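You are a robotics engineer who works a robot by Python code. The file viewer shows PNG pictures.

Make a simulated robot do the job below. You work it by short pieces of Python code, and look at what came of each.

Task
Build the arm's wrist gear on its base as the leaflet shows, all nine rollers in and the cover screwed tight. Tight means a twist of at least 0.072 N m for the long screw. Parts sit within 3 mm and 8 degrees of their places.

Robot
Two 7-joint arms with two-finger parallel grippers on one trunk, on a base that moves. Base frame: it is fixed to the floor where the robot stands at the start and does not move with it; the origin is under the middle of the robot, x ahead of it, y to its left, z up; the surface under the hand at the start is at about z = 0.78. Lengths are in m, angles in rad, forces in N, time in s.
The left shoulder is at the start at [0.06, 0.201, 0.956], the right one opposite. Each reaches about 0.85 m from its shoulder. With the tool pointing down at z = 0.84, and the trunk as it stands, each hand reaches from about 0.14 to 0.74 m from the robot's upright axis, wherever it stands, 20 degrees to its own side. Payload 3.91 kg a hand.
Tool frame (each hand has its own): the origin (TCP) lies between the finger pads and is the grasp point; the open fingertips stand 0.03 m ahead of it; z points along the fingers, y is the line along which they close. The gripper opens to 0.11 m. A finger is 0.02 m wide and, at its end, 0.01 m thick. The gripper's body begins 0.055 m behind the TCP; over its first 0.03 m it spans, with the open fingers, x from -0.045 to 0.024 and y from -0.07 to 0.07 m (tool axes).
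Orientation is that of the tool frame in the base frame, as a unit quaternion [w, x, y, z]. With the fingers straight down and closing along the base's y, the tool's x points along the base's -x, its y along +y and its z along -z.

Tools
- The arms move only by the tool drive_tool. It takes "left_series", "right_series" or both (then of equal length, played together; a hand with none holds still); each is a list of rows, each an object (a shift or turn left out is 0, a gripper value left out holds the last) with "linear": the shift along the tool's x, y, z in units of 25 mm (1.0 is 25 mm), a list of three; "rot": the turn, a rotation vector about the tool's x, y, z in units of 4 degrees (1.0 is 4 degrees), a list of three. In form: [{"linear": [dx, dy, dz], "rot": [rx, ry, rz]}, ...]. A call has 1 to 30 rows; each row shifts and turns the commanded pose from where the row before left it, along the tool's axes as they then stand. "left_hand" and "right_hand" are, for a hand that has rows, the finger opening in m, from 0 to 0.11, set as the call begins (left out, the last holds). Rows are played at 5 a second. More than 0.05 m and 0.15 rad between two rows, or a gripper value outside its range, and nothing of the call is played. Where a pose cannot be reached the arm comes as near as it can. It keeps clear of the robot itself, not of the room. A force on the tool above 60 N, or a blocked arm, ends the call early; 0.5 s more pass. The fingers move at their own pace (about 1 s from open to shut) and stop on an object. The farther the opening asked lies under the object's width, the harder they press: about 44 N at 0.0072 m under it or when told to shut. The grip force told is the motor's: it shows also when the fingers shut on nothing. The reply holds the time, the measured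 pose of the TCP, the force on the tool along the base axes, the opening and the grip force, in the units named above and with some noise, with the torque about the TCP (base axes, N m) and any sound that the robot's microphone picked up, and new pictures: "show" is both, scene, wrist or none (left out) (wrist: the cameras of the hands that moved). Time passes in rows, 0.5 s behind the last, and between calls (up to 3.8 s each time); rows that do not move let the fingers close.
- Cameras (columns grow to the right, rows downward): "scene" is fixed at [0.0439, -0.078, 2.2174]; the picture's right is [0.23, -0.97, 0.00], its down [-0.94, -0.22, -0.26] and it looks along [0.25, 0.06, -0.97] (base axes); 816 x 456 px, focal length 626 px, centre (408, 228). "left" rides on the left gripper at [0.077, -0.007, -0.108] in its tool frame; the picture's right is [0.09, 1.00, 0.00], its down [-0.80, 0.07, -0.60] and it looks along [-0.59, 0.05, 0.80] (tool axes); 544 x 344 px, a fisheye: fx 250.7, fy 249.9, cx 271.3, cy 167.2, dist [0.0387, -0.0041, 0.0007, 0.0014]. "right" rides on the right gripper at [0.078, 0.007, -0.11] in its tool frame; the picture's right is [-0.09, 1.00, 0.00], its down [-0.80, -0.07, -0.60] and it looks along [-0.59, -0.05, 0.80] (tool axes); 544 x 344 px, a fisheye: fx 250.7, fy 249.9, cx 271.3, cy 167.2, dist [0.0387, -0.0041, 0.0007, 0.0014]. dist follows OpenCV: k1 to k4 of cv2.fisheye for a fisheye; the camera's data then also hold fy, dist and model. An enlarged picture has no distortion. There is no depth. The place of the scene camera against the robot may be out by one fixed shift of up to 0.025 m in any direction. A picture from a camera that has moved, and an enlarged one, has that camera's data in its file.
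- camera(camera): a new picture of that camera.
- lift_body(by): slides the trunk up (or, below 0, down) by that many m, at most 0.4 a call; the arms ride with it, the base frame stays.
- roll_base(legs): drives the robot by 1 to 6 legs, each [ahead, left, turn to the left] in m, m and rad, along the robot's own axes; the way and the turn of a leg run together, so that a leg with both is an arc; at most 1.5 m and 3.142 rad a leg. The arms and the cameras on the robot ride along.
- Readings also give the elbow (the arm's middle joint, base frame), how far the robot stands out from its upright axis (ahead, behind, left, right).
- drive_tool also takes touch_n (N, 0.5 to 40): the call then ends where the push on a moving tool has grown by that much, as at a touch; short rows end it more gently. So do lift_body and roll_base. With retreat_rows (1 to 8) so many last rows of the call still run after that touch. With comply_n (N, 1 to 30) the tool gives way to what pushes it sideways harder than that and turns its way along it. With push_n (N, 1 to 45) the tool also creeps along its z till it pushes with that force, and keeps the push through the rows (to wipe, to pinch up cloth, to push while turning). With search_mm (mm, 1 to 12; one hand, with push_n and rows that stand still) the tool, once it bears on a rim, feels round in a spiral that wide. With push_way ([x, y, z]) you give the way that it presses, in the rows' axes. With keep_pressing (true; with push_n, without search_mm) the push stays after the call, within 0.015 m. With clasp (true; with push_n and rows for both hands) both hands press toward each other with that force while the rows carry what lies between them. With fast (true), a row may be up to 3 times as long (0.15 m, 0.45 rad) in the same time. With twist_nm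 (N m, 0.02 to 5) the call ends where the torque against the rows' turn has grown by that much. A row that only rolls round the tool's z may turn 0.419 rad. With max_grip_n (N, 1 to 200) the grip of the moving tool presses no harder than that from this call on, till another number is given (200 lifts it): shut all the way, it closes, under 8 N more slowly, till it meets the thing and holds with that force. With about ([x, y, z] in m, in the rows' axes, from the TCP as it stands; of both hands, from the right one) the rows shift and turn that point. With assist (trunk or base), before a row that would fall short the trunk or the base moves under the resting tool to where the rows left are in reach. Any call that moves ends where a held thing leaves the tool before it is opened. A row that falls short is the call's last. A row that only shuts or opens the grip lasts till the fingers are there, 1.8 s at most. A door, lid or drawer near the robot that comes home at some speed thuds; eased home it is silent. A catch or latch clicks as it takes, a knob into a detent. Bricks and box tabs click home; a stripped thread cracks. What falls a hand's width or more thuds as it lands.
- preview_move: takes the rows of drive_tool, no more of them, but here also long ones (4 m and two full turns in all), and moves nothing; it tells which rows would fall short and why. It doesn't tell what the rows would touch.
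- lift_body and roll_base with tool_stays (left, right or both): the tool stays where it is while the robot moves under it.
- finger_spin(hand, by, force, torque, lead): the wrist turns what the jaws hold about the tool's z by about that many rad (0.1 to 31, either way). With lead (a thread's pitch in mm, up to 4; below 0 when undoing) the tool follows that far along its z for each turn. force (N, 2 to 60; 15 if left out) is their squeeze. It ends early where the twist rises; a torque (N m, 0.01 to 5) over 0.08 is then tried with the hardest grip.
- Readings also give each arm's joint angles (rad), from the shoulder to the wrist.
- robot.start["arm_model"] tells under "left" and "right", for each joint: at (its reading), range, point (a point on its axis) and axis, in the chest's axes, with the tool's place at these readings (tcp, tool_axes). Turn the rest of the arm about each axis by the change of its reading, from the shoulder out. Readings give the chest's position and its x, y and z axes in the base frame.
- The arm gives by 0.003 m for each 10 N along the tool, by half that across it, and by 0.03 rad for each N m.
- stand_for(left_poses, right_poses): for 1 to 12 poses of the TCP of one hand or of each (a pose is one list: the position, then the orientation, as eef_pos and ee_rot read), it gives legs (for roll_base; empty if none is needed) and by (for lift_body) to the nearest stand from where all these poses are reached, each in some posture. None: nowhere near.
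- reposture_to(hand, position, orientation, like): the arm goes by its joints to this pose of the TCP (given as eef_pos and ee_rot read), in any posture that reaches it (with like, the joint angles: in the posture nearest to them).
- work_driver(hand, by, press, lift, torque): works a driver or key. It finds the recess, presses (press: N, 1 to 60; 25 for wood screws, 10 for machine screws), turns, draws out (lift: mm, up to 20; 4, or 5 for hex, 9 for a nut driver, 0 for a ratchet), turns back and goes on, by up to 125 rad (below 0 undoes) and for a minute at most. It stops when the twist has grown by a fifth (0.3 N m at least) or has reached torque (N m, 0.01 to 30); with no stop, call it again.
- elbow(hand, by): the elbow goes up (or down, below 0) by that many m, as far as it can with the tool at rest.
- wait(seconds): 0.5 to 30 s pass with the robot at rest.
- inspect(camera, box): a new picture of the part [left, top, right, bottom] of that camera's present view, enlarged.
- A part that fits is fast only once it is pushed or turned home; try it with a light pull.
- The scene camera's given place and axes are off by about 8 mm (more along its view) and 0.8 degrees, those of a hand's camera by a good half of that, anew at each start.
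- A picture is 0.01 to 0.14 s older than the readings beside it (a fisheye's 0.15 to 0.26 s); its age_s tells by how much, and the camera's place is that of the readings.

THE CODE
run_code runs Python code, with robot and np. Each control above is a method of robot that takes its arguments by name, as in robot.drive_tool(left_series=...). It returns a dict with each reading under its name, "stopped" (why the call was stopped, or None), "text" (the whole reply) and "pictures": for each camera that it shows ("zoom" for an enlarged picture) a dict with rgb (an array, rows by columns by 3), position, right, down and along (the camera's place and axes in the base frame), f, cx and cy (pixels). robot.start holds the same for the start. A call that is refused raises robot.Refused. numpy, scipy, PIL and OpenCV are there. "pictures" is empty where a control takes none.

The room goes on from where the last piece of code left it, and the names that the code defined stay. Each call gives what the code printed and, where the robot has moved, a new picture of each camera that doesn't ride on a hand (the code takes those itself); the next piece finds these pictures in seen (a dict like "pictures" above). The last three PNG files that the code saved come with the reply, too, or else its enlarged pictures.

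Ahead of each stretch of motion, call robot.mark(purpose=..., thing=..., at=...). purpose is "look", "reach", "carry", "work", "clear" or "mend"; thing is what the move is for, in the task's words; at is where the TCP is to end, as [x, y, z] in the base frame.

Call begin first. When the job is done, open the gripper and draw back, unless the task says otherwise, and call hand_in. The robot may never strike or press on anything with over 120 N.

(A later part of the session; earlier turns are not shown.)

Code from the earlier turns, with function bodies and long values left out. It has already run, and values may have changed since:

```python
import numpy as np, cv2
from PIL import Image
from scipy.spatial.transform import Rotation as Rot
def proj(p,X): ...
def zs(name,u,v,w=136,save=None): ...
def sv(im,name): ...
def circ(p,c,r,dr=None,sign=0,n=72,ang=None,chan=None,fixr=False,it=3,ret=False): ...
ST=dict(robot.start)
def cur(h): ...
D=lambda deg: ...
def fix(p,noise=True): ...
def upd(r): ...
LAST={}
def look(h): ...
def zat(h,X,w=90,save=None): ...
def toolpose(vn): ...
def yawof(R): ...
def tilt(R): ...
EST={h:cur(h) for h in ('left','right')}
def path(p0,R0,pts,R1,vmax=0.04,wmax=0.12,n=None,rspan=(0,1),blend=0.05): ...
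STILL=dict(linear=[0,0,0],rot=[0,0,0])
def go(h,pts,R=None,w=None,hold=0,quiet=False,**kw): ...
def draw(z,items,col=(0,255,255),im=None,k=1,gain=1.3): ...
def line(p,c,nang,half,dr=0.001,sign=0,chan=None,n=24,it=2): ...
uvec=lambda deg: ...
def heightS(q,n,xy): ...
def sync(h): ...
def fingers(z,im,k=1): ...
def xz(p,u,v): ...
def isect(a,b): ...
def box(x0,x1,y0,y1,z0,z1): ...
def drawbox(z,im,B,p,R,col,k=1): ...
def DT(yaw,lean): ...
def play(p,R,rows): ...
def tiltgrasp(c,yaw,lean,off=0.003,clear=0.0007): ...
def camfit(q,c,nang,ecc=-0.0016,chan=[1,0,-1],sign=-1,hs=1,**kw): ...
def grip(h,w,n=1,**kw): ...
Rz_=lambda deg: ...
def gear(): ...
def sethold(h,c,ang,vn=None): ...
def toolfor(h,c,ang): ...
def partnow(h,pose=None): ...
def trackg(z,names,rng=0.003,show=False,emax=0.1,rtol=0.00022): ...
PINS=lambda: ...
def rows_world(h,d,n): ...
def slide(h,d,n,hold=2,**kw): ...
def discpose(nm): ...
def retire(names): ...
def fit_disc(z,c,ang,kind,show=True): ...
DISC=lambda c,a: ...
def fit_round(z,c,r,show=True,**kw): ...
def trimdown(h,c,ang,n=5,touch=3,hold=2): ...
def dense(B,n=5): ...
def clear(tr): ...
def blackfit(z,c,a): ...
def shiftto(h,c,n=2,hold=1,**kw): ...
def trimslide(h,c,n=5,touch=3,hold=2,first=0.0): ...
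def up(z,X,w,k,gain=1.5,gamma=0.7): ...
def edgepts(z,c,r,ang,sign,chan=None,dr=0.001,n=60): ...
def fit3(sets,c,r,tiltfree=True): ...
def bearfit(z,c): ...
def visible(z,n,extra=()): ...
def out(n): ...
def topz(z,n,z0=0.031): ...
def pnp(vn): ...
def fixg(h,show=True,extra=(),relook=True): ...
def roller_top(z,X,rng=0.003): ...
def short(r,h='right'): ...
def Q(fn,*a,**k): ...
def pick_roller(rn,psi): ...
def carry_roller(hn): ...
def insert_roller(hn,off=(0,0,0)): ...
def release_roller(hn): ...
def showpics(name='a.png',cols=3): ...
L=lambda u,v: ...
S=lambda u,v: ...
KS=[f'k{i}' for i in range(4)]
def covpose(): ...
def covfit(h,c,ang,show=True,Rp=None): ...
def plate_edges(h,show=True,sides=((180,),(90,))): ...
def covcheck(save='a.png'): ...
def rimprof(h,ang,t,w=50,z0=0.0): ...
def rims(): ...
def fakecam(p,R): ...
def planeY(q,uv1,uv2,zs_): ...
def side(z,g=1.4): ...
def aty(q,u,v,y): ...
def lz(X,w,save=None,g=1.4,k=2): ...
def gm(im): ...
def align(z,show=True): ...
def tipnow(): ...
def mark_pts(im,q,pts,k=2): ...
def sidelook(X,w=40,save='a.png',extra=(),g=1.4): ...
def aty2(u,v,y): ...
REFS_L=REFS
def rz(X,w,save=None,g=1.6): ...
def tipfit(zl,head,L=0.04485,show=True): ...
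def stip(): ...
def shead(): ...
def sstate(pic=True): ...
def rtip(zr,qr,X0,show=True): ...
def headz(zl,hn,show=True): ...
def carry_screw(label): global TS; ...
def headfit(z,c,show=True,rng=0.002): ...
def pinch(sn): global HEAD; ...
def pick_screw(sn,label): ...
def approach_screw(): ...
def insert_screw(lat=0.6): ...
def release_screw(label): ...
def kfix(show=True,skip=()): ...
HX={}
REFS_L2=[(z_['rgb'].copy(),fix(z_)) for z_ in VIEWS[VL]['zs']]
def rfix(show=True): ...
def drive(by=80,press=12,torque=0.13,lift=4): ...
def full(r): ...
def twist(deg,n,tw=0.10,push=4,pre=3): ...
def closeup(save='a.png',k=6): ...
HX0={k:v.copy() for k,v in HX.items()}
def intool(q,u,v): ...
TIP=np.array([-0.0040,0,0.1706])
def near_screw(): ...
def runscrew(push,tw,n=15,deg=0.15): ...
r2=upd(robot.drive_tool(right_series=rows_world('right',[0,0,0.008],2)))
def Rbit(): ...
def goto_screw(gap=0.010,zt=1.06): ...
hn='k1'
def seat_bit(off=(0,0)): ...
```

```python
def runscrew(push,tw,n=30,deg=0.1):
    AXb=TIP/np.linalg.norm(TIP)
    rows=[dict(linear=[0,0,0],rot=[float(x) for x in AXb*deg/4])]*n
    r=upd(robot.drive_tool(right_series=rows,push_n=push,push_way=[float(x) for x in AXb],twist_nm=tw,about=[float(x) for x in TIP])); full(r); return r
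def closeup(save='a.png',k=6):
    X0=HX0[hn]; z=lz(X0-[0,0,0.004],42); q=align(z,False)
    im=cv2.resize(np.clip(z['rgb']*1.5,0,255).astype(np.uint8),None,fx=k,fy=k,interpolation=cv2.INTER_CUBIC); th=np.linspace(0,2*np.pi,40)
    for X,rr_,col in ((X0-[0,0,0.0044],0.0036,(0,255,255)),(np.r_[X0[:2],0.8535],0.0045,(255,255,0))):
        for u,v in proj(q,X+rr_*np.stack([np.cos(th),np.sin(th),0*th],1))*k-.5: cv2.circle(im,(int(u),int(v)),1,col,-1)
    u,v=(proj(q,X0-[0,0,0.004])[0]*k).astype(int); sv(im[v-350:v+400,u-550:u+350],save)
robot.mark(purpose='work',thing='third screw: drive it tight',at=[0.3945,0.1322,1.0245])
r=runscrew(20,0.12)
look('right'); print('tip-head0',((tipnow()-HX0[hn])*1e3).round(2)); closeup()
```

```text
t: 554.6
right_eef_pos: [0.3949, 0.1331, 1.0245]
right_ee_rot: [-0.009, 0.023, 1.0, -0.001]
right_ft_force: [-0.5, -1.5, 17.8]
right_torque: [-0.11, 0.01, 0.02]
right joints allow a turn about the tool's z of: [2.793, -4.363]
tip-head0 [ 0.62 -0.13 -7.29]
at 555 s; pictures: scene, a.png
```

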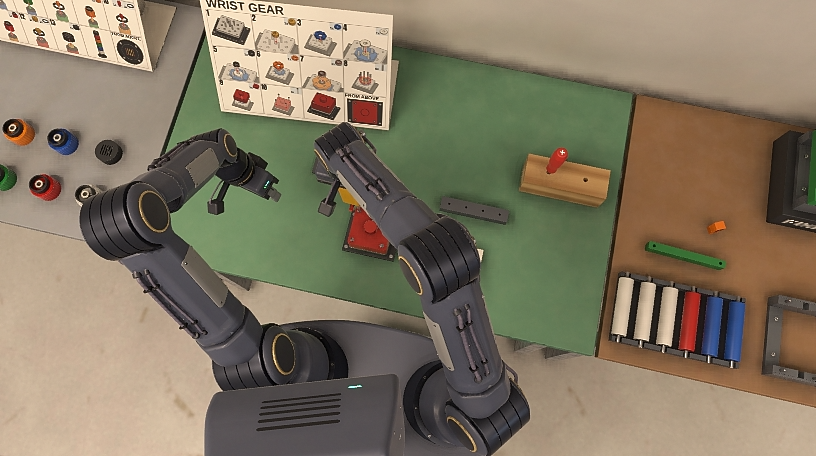

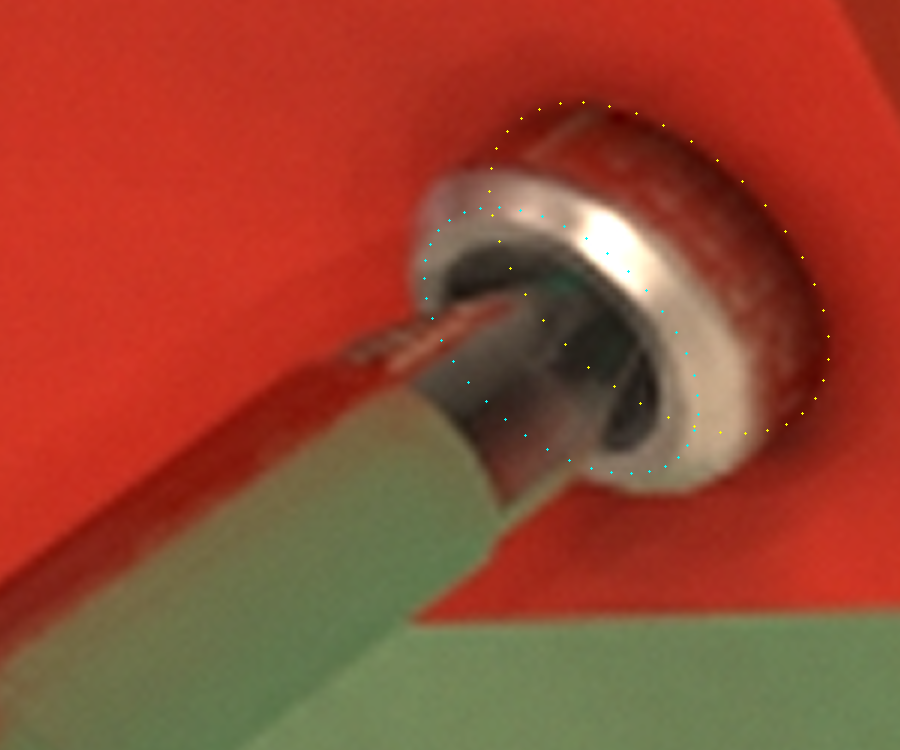

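```python
Image.open('a.png').save('c0.png')
for i in (1,2):
    r=upd(robot.wait(seconds=0.5)); print(r['t'],r['right_ft_force'],r.get('right_mean force'),r['right_torque']); closeup('c%d.png'%i)
sv(np.hstack([np.array(Image.open('c%d.png'%i))[80:630,280:850] for i in (0,1,2)]),'a.png')
```

```text
557.9 [-0.1, -1.0, 14.6] [-0.48, -0.54, 17.16] [-0.12, -0.05, 0.02]
560.4 [0.5, 1.1, 2.6] [0.09, -0.4, 16.26] [-0.29, -0.07, 0.01]
at 561 s; pictures: scene, c1.png, c2.png, a.png
```

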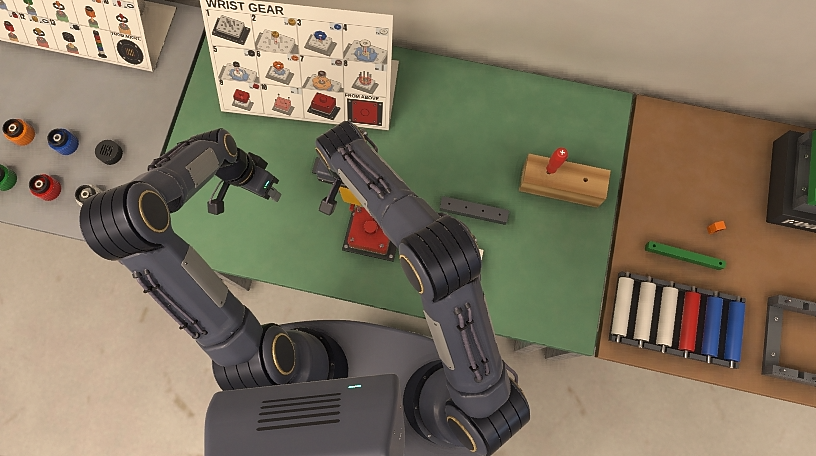

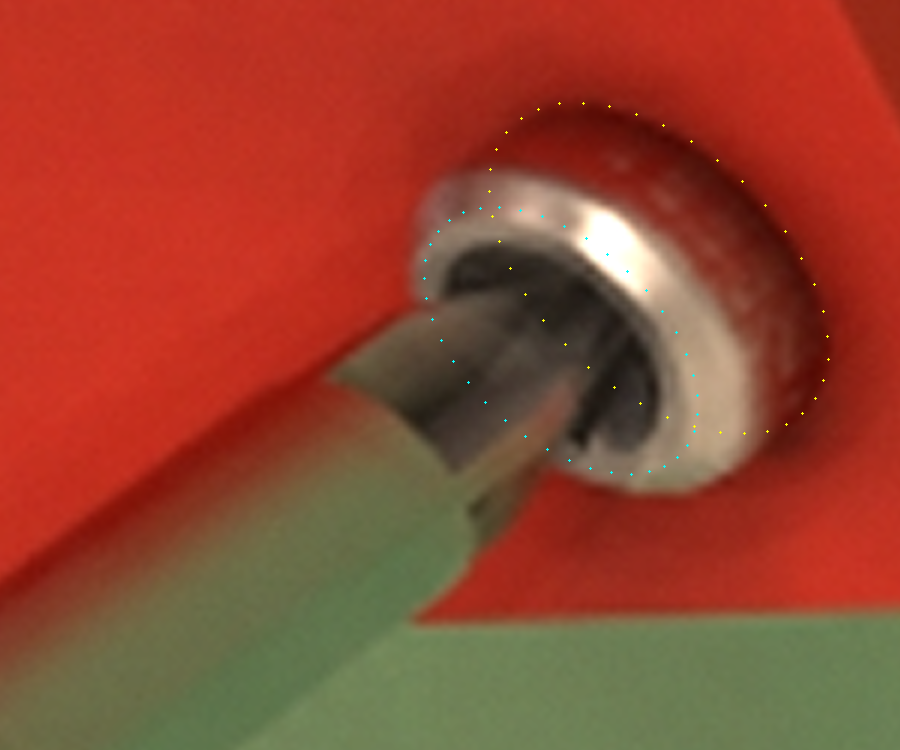

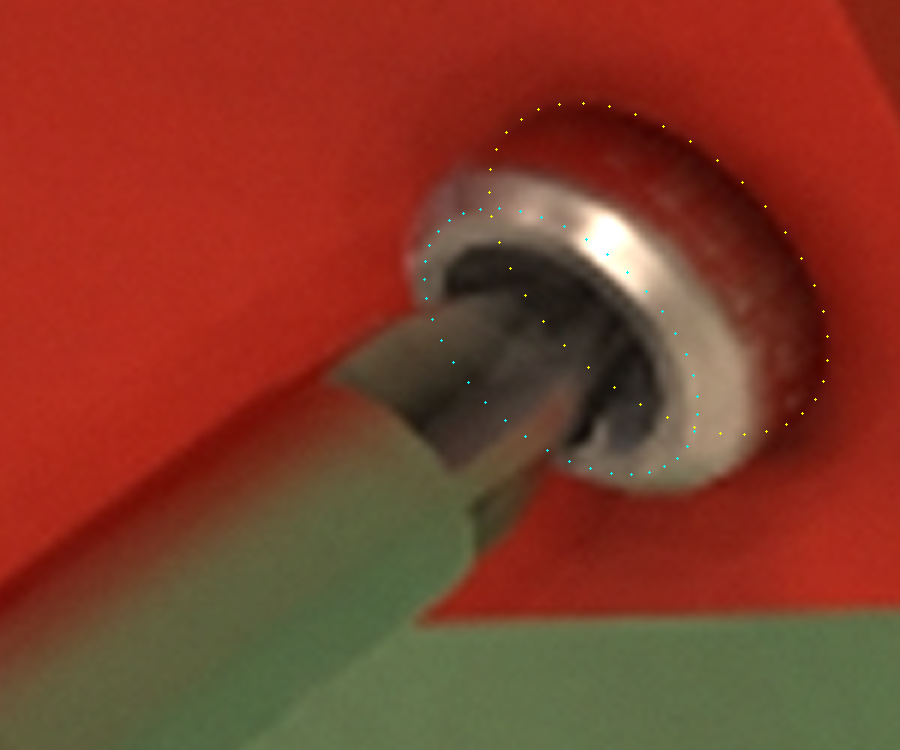

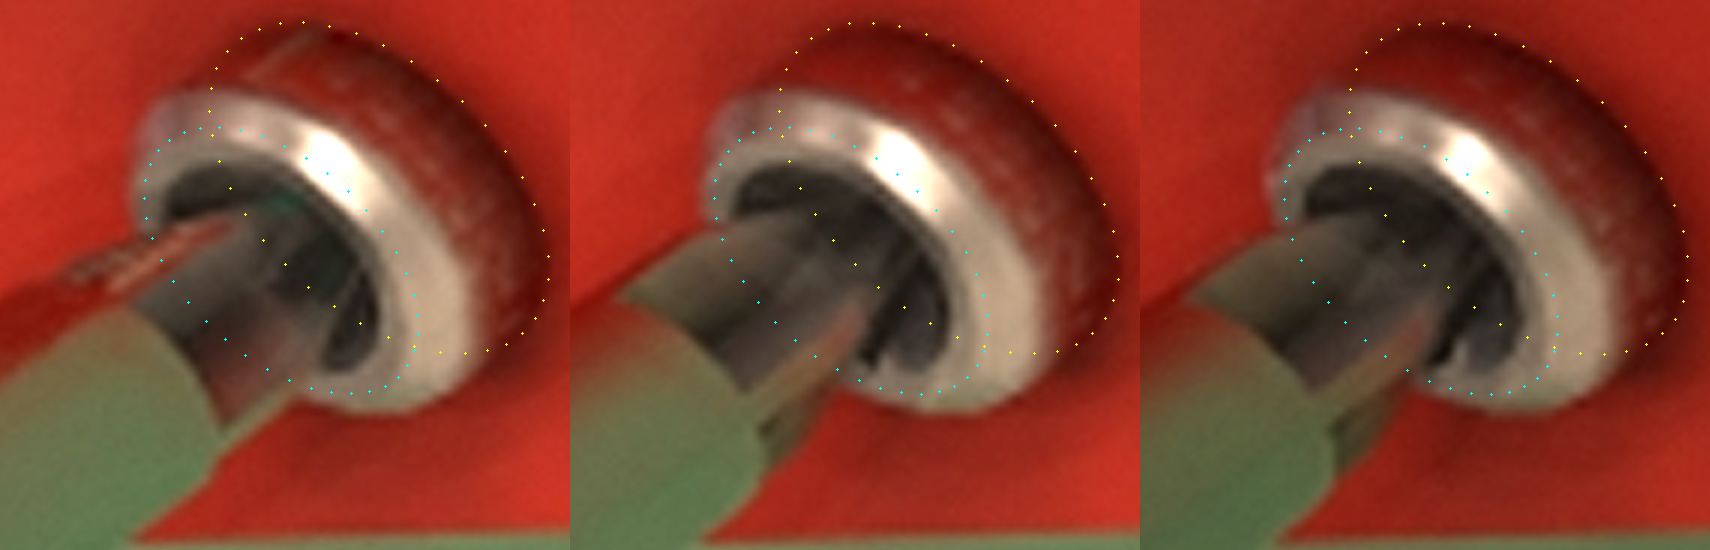

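```python
def ease(dz=0.0058):
    EST['right']=cur('right'); r=upd(robot.drive_tool(right_series=rows_world('right',[0,0,dz],2)+[STILL])); print('eased',r['t'],r['right_ft_force'],r['right_torque'],r['right_eef_pos'])
ease(); closeup('b.png')
robot.mark(purpose='work',thing='third screw: check that it is tight',at=[0.3945,0.1322,1.0245])
r=runscrew(20,0.10,n=10)
if not r['stopped']: ease()
look('right'); print('tip-head0',((tipnow()-HX0[hn])*1e3).round(2)); closeup()
```

```text
eased 563.6 [-0.2, 0.5, 5.3] [-0.02, -0.07, 0.05] [0.3961, 0.1338, 1.0237]
t: 566.4
right_eef_pos: [0.3966, 0.1323, 1.023]
right_ee_rot: [-0.013, 0.032, 0.999, -0.003]
right_ft_force: [-1.4, -0.5, 19.1]
right_torque: [-0.3, 0.83, 0.02]
right joints allow a turn about the tool's z of: [2.793, -4.363]
eased 567.4 [0.3, 0.2, 5.0] [-0.08, 0.02, 0.01] [0.3967, 0.1321, 1.0233]
tip-head0 [ 1.25  0.48 -8.69]
at 568 s; pictures: scene, b.png, a.png
```

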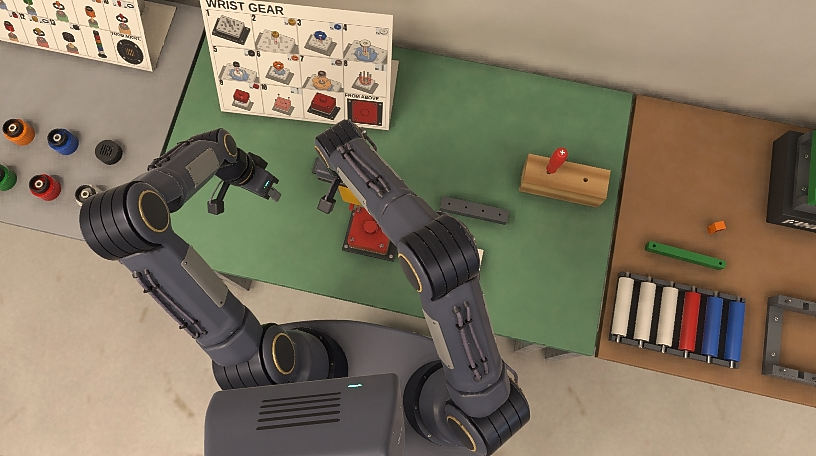

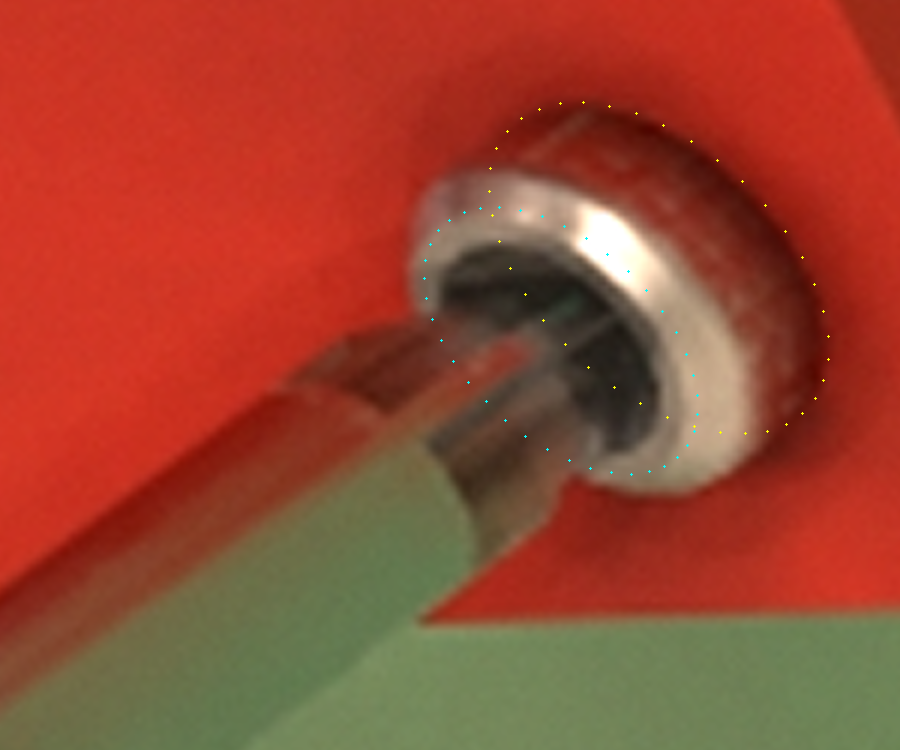

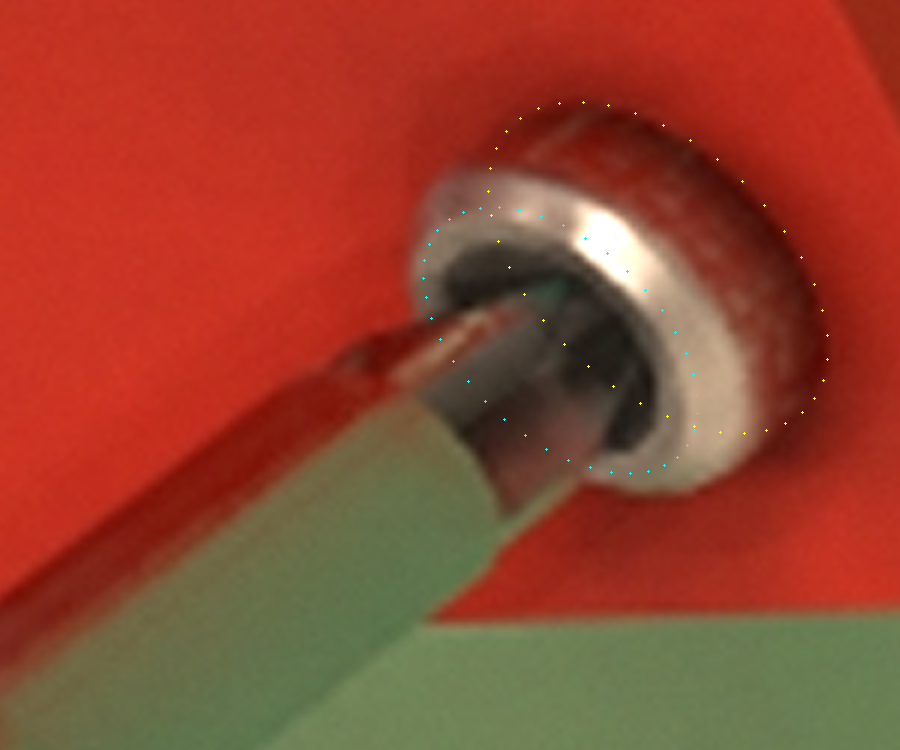

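```python
ease(0.0036)
print(ST['right_ft_force'])
if ST['right_ft_force'][2]<-0.5:
    r=runscrew(14,0.09,n=12)
    if not r['stopped']: ease(0.006)
look('right'); print('tip-head0',((tipnow()-HX0[hn])*1e3).round(2)); closeup()
```

```text
eased 571.0 [1.2, 1.2, -3.8] [0.01, 0.0, 0.01] [0.3954, 0.1334, 1.0241]
[1.2, 1.2, -3.8]
t: 572.4
right_eef_pos: [0.3973, 0.134, 1.0231]
right_ee_rot: [-0.015, 0.034, 0.999, 0.0]
right_ft_force: [-0.1, 0.3, -1.1]
right_torque: [0.11, -0.02, 0.0]
right joints allow a turn about the tool's z of: [2.793, -4.363]
stopped in row 4 (right hand): the torque grew by the amount asked; the commanded pose is now the measured one
tip-head0 [ 1.45  0.3  -9.29]
at 572 s; pictures: scene, a.png
```

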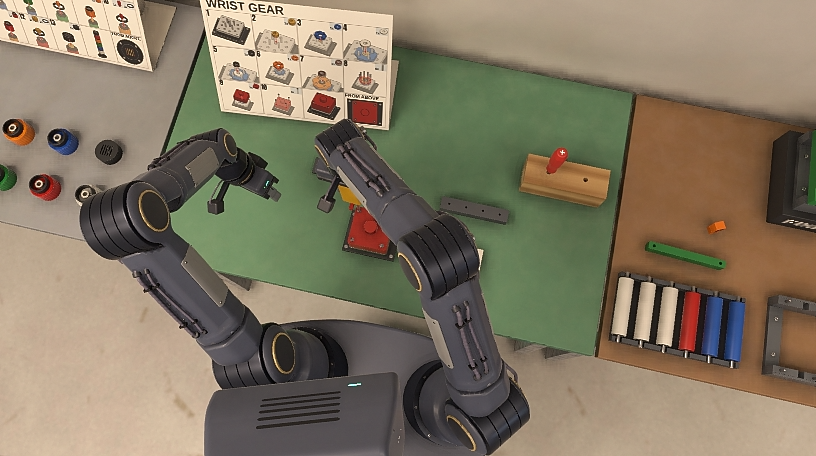

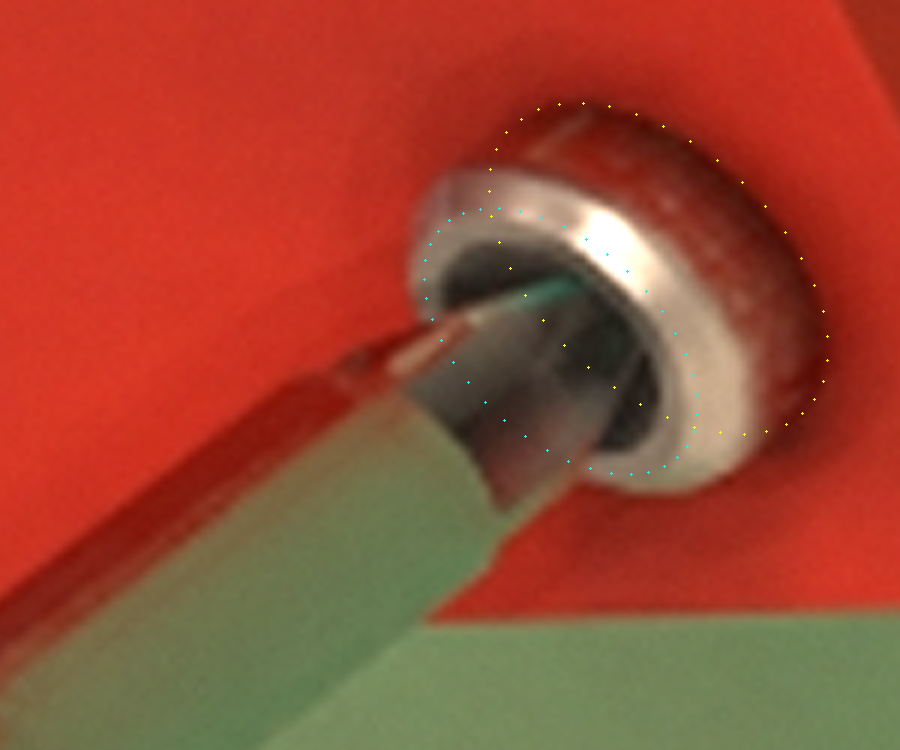

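```python
HX['k1']=HX0['k1']-[0,0,0.0044]
TIP=np.array([-0.0050,0,0.1686])
hn='k3'; zl,ql=goto_screw(zt=1.058)
p,R=toolpose(LAST['right'])
```

```text
t 574.6 pos [0.3241 0.0634 1.0399] yaw -0.3 F [0.11, 0.03, -3.6] w 0.0417 gf 43.7 
['k2', 'b3']
[0.3241 0.0641 1.0403] -0.365669516390819 [-1.5469 -0.2126] tip-head [-1.35 -0.28  9.99]
align 194 [-1.01 -0.02] mad [0.83 0.21]
at 575 s; pictures: scene, a.png
```

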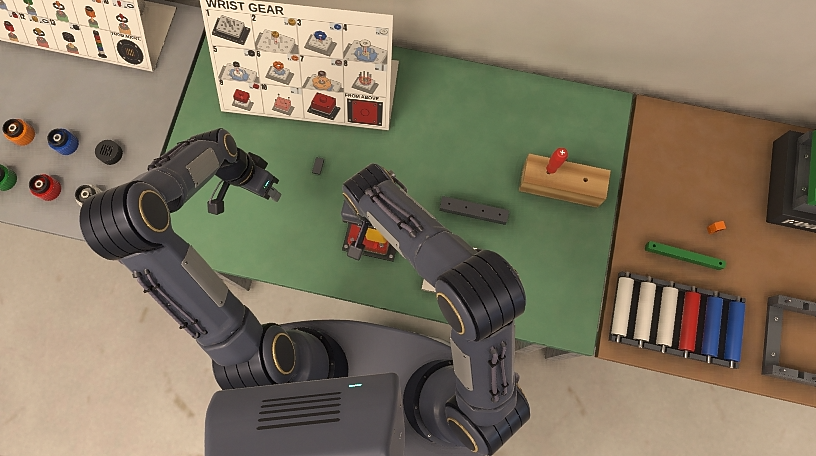

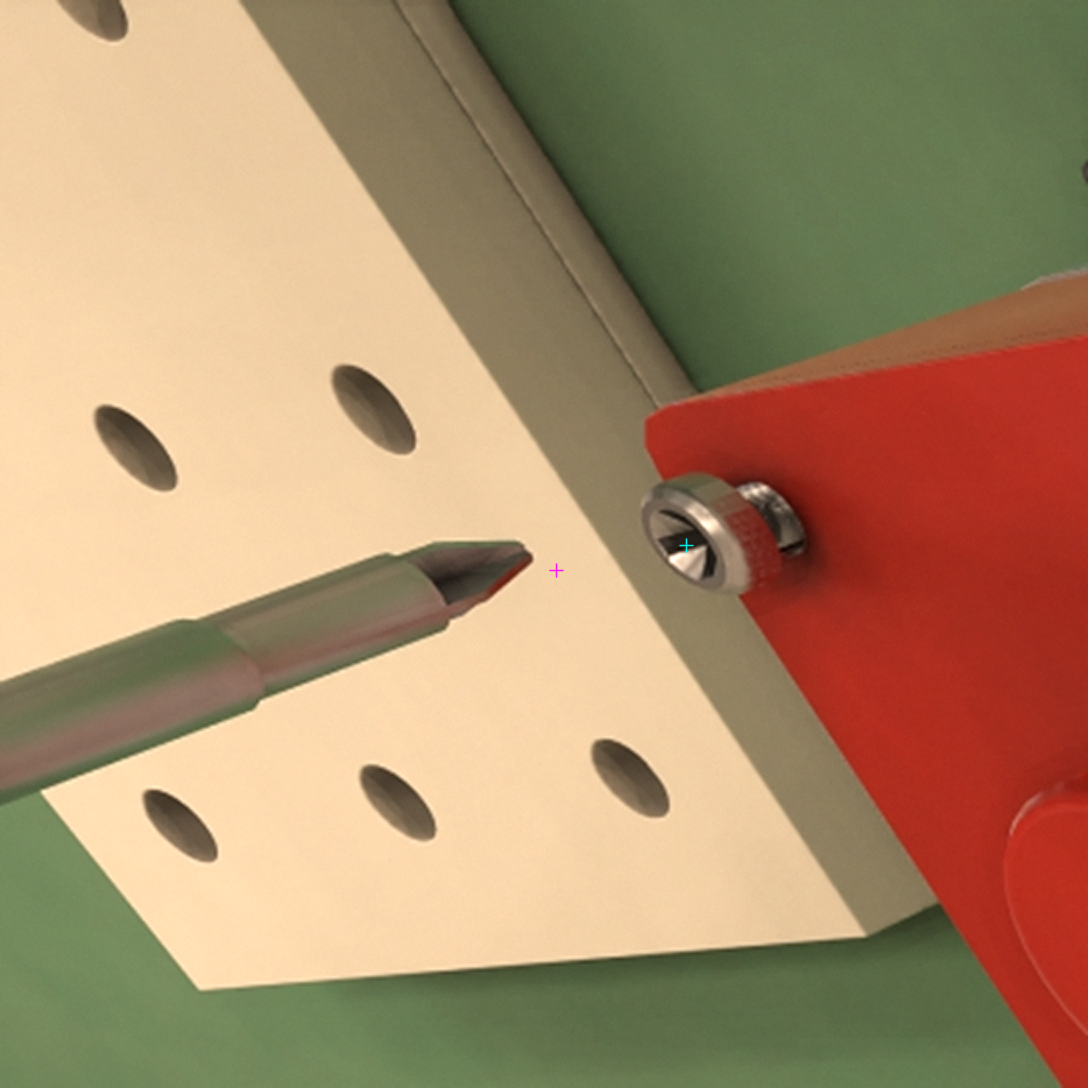

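```python
t=intool(ql,527/2,551/2); print('tip',t*1e3,'step',intool(ql,222/2,665/2)*1e3,'shaft',intool(ql,0,743/2)*1e3)
TIP=np.array([t[0],0,t[2]]); print('tip-head',((tipnow()-HX[hn])*1e3).round(2))
sync('right'); d=HX[hn]+[0,0,0.003]-tipnow(); m=np.linalg.norm(d[:2]); d[:2]*=max(m-0.0003,0.6*m)/m
r=Q(slide,'right',d,3,2); print(rfix(False),'tip-head',((tipnow()-HX[hn])*1e3).round(2))
zl,ql=sidelook(HX[hn]+[0,0,0.005],42,extra=[HX[hn]])
```

```text
tip [ -3.0821   0.     167.4869] step [ -2.9076   0.     143.6453] shaft [ -2.5259   0.     128.4355]
tip-head [-3.24 -0.27 11.16]
  t 575.7 pos [0.3274 0.0647 1.0317] yaw -0.3 F [0.05, -0.28, -3.68] w 0.0417 gf 43.8 
['k2', 'b3'] tip-head [-0.01 -0.11  3.18]
align 162 [-1.22  0.32] mad [0.77 0.36]
at 576 s; pictures: scene, a.png
```

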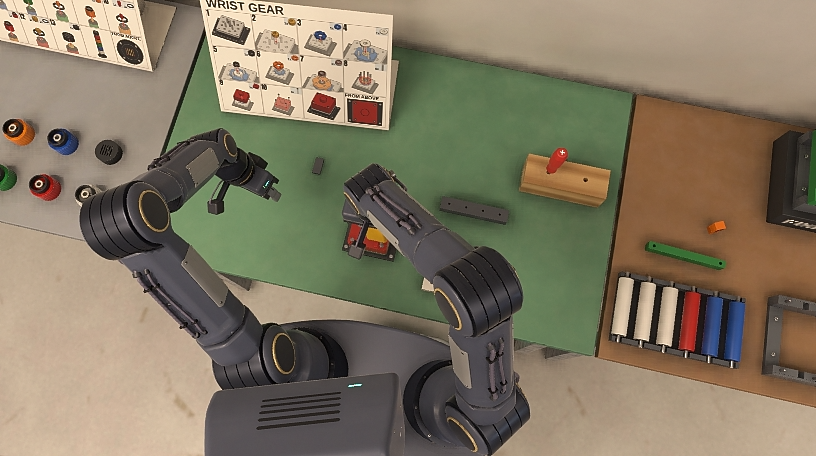

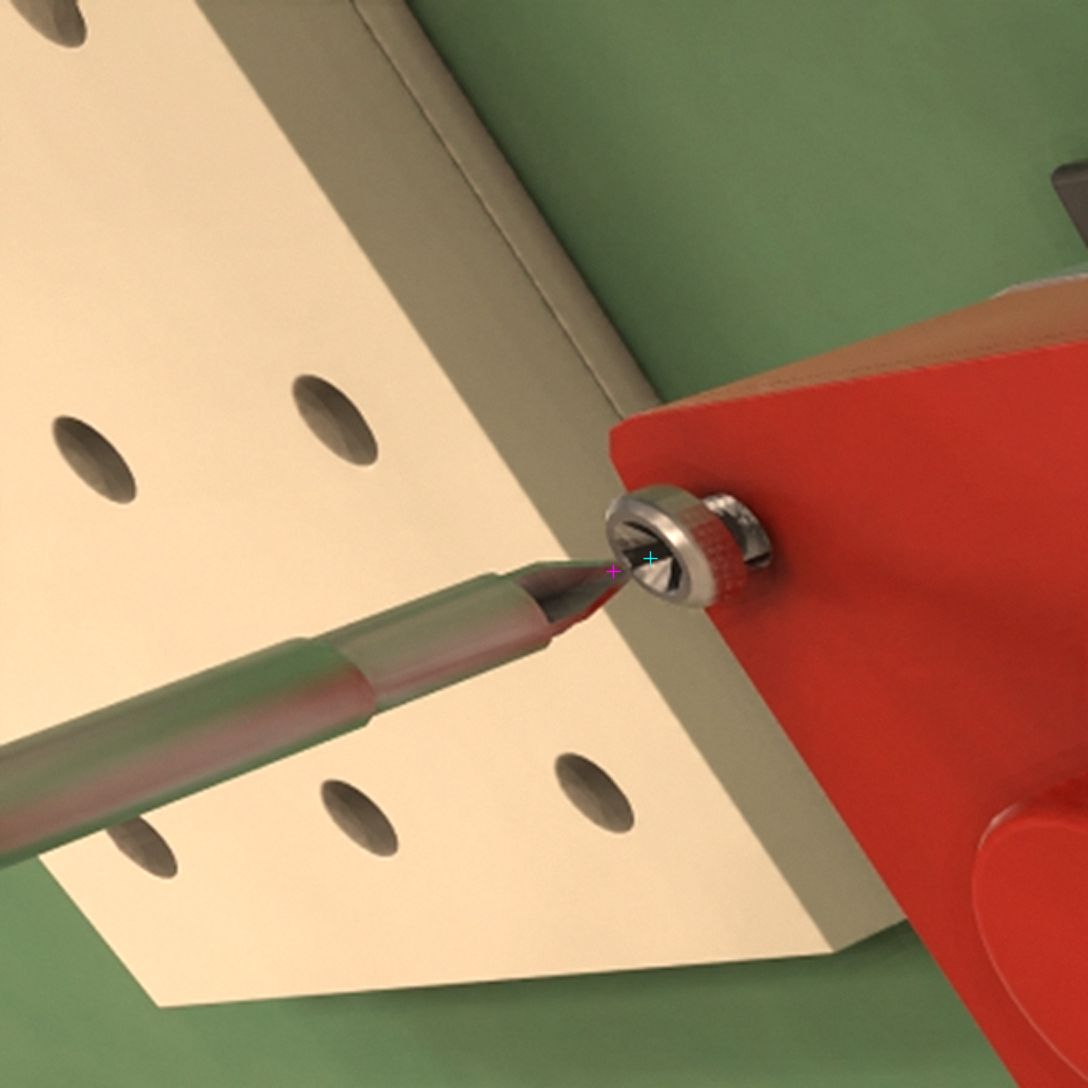

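```python
robot.mark(purpose='work',thing='fourth screw: drive it tight',at=[0.3274,0.0645,1.0215])
r=runscrew(15,0.095,n=30)
if not r['stopped']: ease(0.009)
look('right'); print('tip-head0',((tipnow()-HX0[hn])*1e3).round(2)); closeup()
```

```text
t: 580.3
right_eef_pos: [0.3281, 0.0636, 1.0218]
right_ee_rot: [-0.018, 0.013, 1.0, 0.0]
right_ft_force: [0.2, 1.1, -3.4]
right_torque: [0.07, 0.0, 0.0]
right joints allow a turn about the tool's z of: [3.142, -4.538]
stopped in row 21 (right hand): the torque grew by the amount asked; the commanded pose is now the measured one
tip-head0 [-0.14 -0.31 -6.93]
at 580 s; pictures: scene, a.png
```

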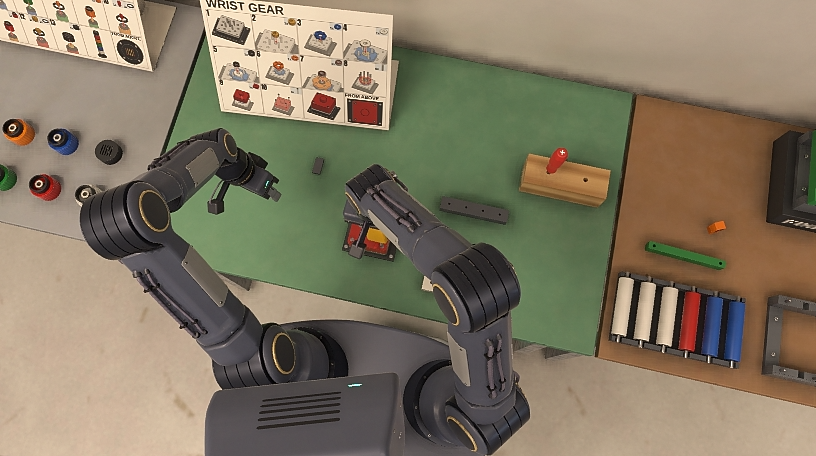

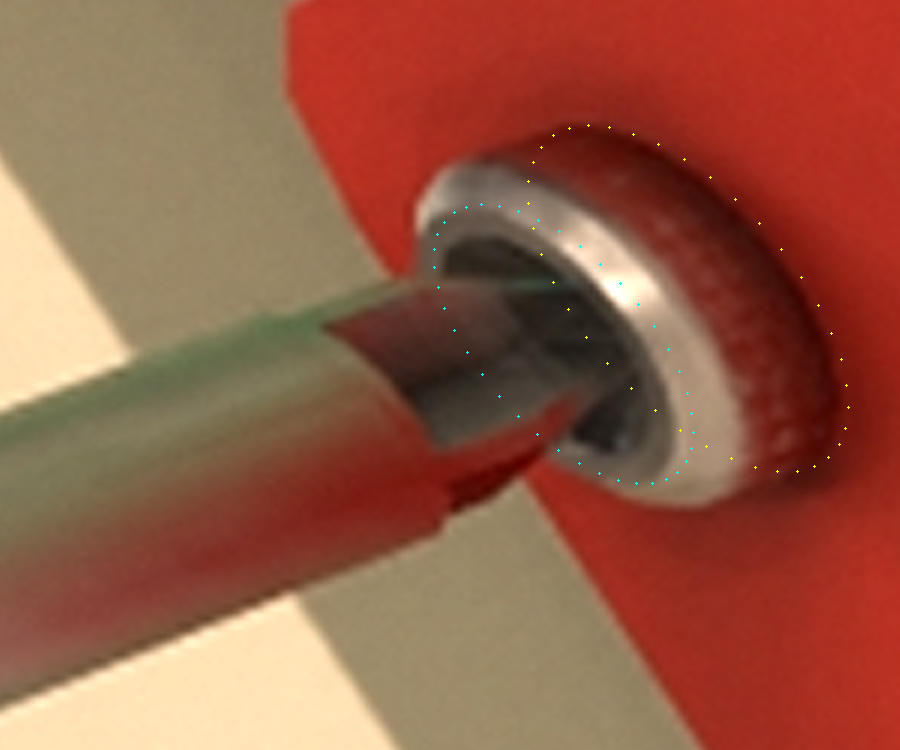

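```python
Image.open('a.png').save('b.png')
robot.mark(purpose='work',thing='fourth screw: check that it is tight',at=[0.3278,0.064,1.0215])
r=runscrew(16,0.095,n=10)
if not r['stopped']: ease(0.009)
look('right'); print('tip-head0',((tipnow()-HX0[hn])*1e3).round(2)); closeup()
```

```text
t: 584.0
right_eef_pos: [0.3281, 0.0651, 1.0221]
right_ee_rot: [-0.017, 0.02, 1.0, -0.003]
right_ft_force: [-0.6, -0.4, 14.4]
right_torque: [-0.22, 0.15, 0.11]
right joints allow a turn about the tool's z of: [3.142, -4.538]
eased 585.2 [-0.2, -1.0, -3.4] [-0.03, -0.03, 0.01] [0.3283, 0.0637, 1.026]
tip-head0 [-0.55 -0.75 -2.21]
at 585 s; pictures: scene, b.png, a.png
```

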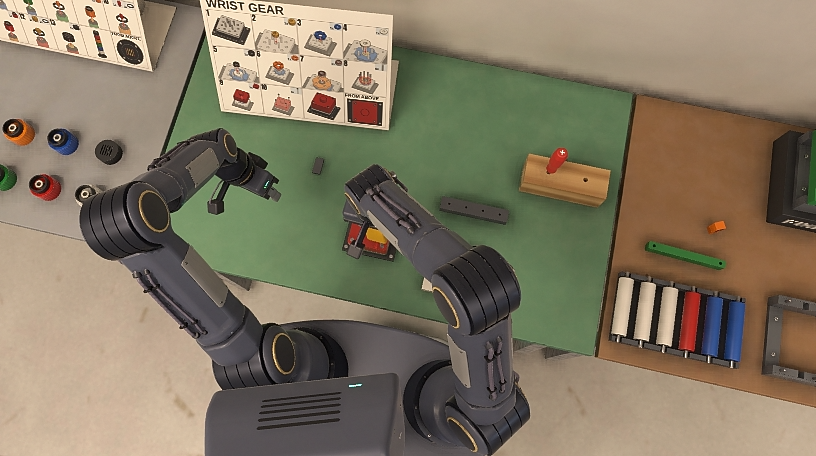

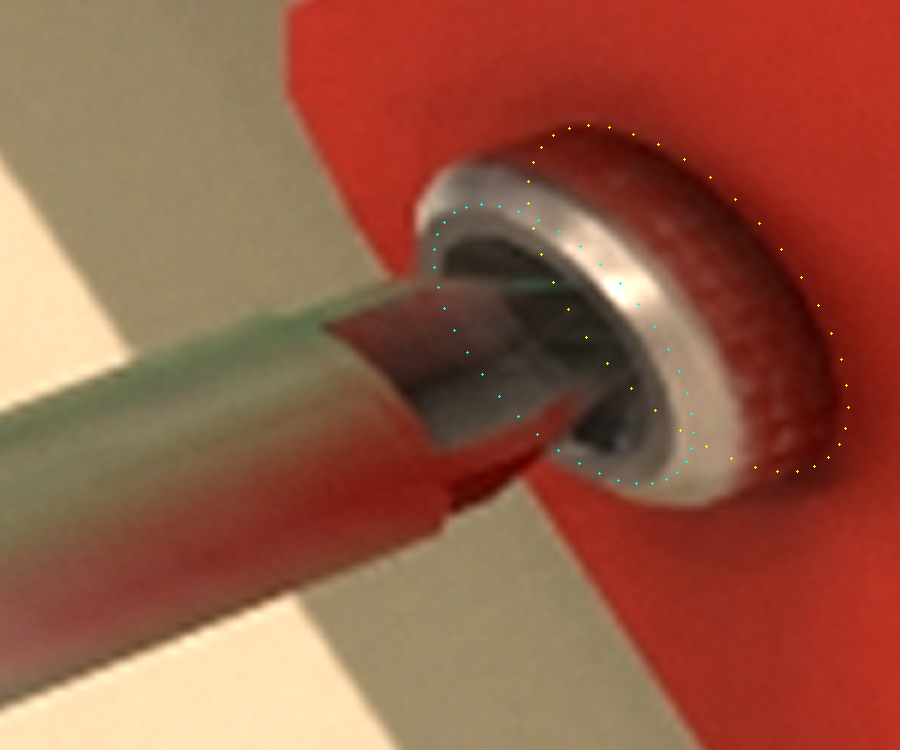

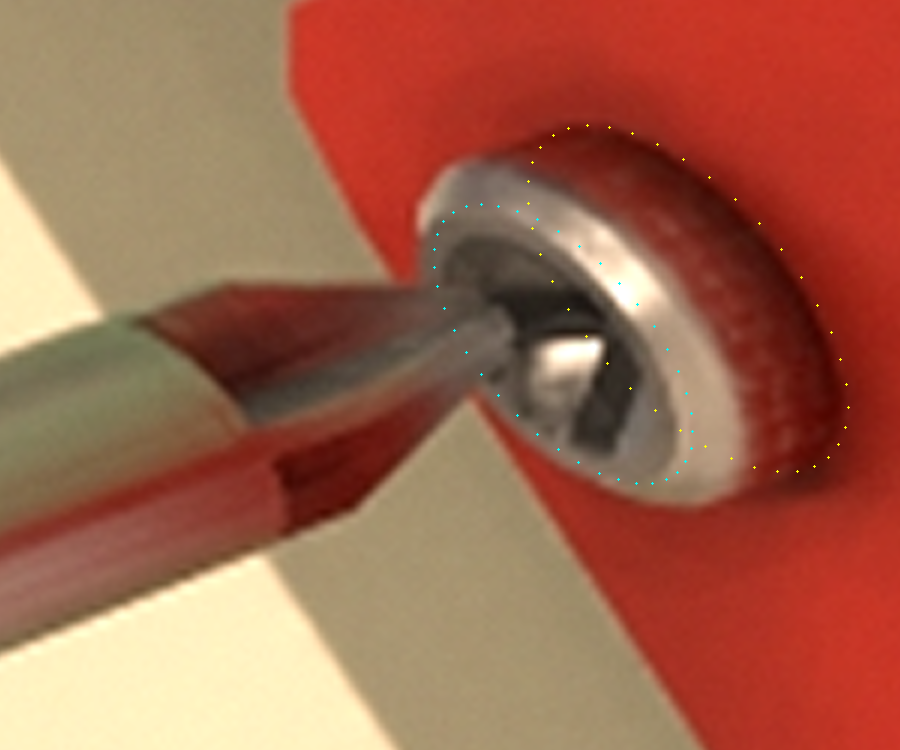

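```python
HX['k3']=HX0['k3']-[0,0,0.0044]
def topview(z,q,X,half=0.006,n=300):
    g=np.linspace(-half,half,n); P=np.stack([X[0]-np.repeat(g,n),X[1]-np.tile(g,n),np.full(n*n,X[2])],1); uv=(proj(q,P)-.5).astype(np.float32)
    return cv2.remap(np.clip(z['rgb']*1.5,0,255).astype(np.uint8),uv[:,0].reshape(n,n),uv[:,1].reshape(n,n),cv2.INTER_CUBIC)
ims=[]
for n in KS:
    z=lz(HX[n],42); q=align(z,False); ims.append(topview(z,q,HX[n]))
sv(np.hstack(ims),'a.png')
```

```text
at 585 s; pictures: a.png
```

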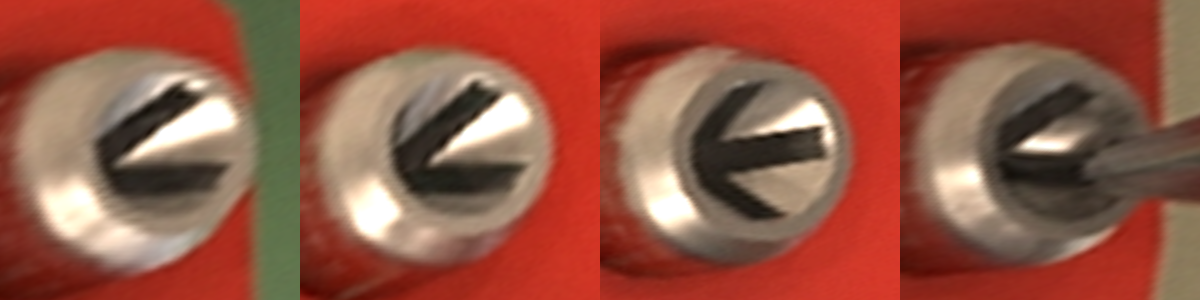

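```python
zsd=zs('S_d',580,178,60); zsd['view']='S'; qs=fix(zsd)
X0=np.array([0.5795,-0.3535,0.8505]); c,r_,e=circ(qs,X0,0.0045,dr=0.0025,sign=1); c,r_,e=circ(qs,c,r_,dr=0.001,sign=1); print('scene',c,r_*1e3,e)
zl=lz(X0,42); REFS=REFS_L+REFS_L2; ql=align(zl); REFS=REFS_L2
sv(cv2.resize(np.clip(zl['rgb']*1.4,0,255).astype(np.uint8),None,fx=2,fy=2,interpolation=cv2.INTER_CUBIC),'a.png'); print(proj(ql,c)*2)
sv(draw(zsd,[(c,r_)]),'b.png'); CS=c.copy()
```

```text
scene [ 0.5802 -0.3543  0.8505] 5.41892488366752 0.04404382493737634
align 28 [-3.2  -4.47] mad [0.36 0.2 ]
[[584.8732 510.3388]]
at 585 s; pictures: a.png, b.png
```

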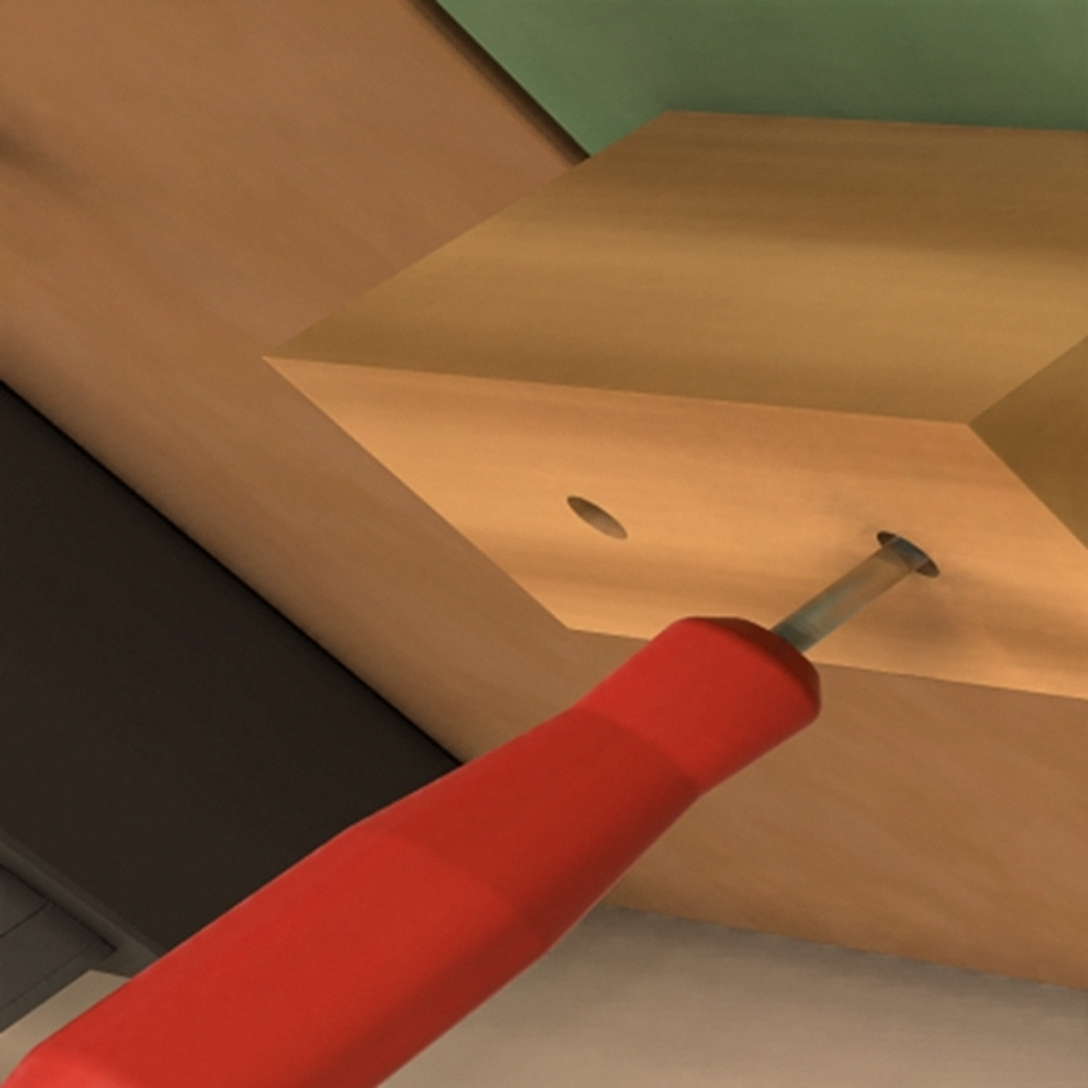

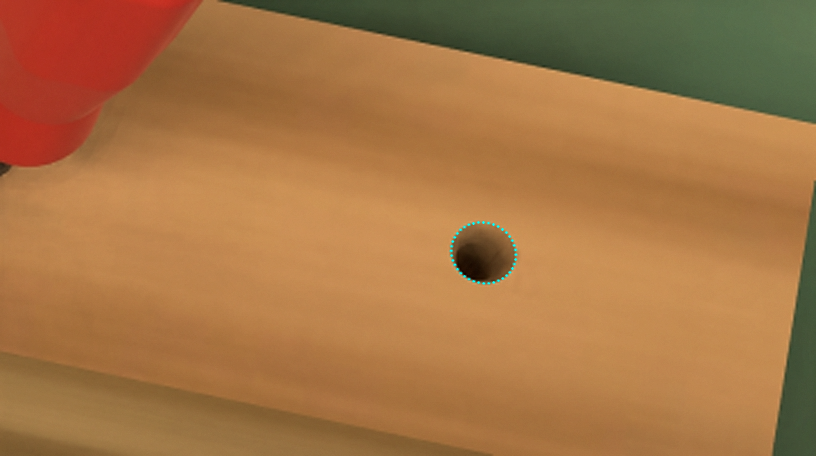

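```python
CS=np.array([0.5802,-0.3542,0.8505]); sync('right'); p0=EST['right'][0]; Rb_=Rbit(); pt=CS+[0,0,0.013]-Rb_@TIP
robot.mark(purpose='carry',thing='electric driver back to its stand',at=[float(pt[0]),float(pt[1]),0.954])
pts=[[p0[0],p0[1],1.062],[0.49,-0.335,1.06],pt+[-0.004,0,0.022],pt]
rows=path(*EST['right'],pts,Rb_,vmax=0.04,blend=0.03); tr=play(*EST['right'],rows); print(len(rows),clear(tr),[((t[0]+t[1]@TIP)*1e3).round().tolist() for t in tr])
r=Q(go,'right',pts,Rb_,hold=2,vmax=0.04,blend=0.03)
look('right'); print('tip-hole',((tipnow()-CS)*1e3).round(2))
REFS=REFS_L+REFS_L2; zl,ql=sidelook(CS+[0,0,0.01],42,extra=[CS])
zr=zat('right',CS,70,save='b.png'); 
```

```text
21 wall 0.230 leaflet 0.373 [[325.0, 63.0, 859.0], [325.0, 63.0, 863.0], [325.0, 63.0, 874.0], [328.0, 58.0, 889.0], [336.0, 38.0, 894.0], [346.0, 14.0, 894.0], [358.0, -15.0, 894.0], [371.0, -46.0, 894.0], [385.0, -80.0, 894.0], [399.0, -116.0, 894.0], [414.0, -152.0, 893.0], [429.0, -189.0, 893.0], [445.0, -226.0, 893.0], [459.0, -261.0, 893.0], [473.0, -295.0, 893.0], [489.0, -325.0, 892.0], [515.0, -341.0, 890.0], [542.0, -347.0, 888.0], [563.0, -351.0, 885.0], [577.0, -354.0, 877.0], [580.0, -354.0, 867.0], [580.0, -354.0, 864.0]]
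  t 590.6 pos [ 0.5814 -0.3531  1.0286] yaw 0.0 F [0.11, 0.01, -3.34] w 0.0417 gf 43.9 
tip-hole [ 0.19  1.04 11.08]
align 23 [-2.4  -4.01] mad [0.19 0.16]
at 591 s; pictures: scene, a.png, b.png
```

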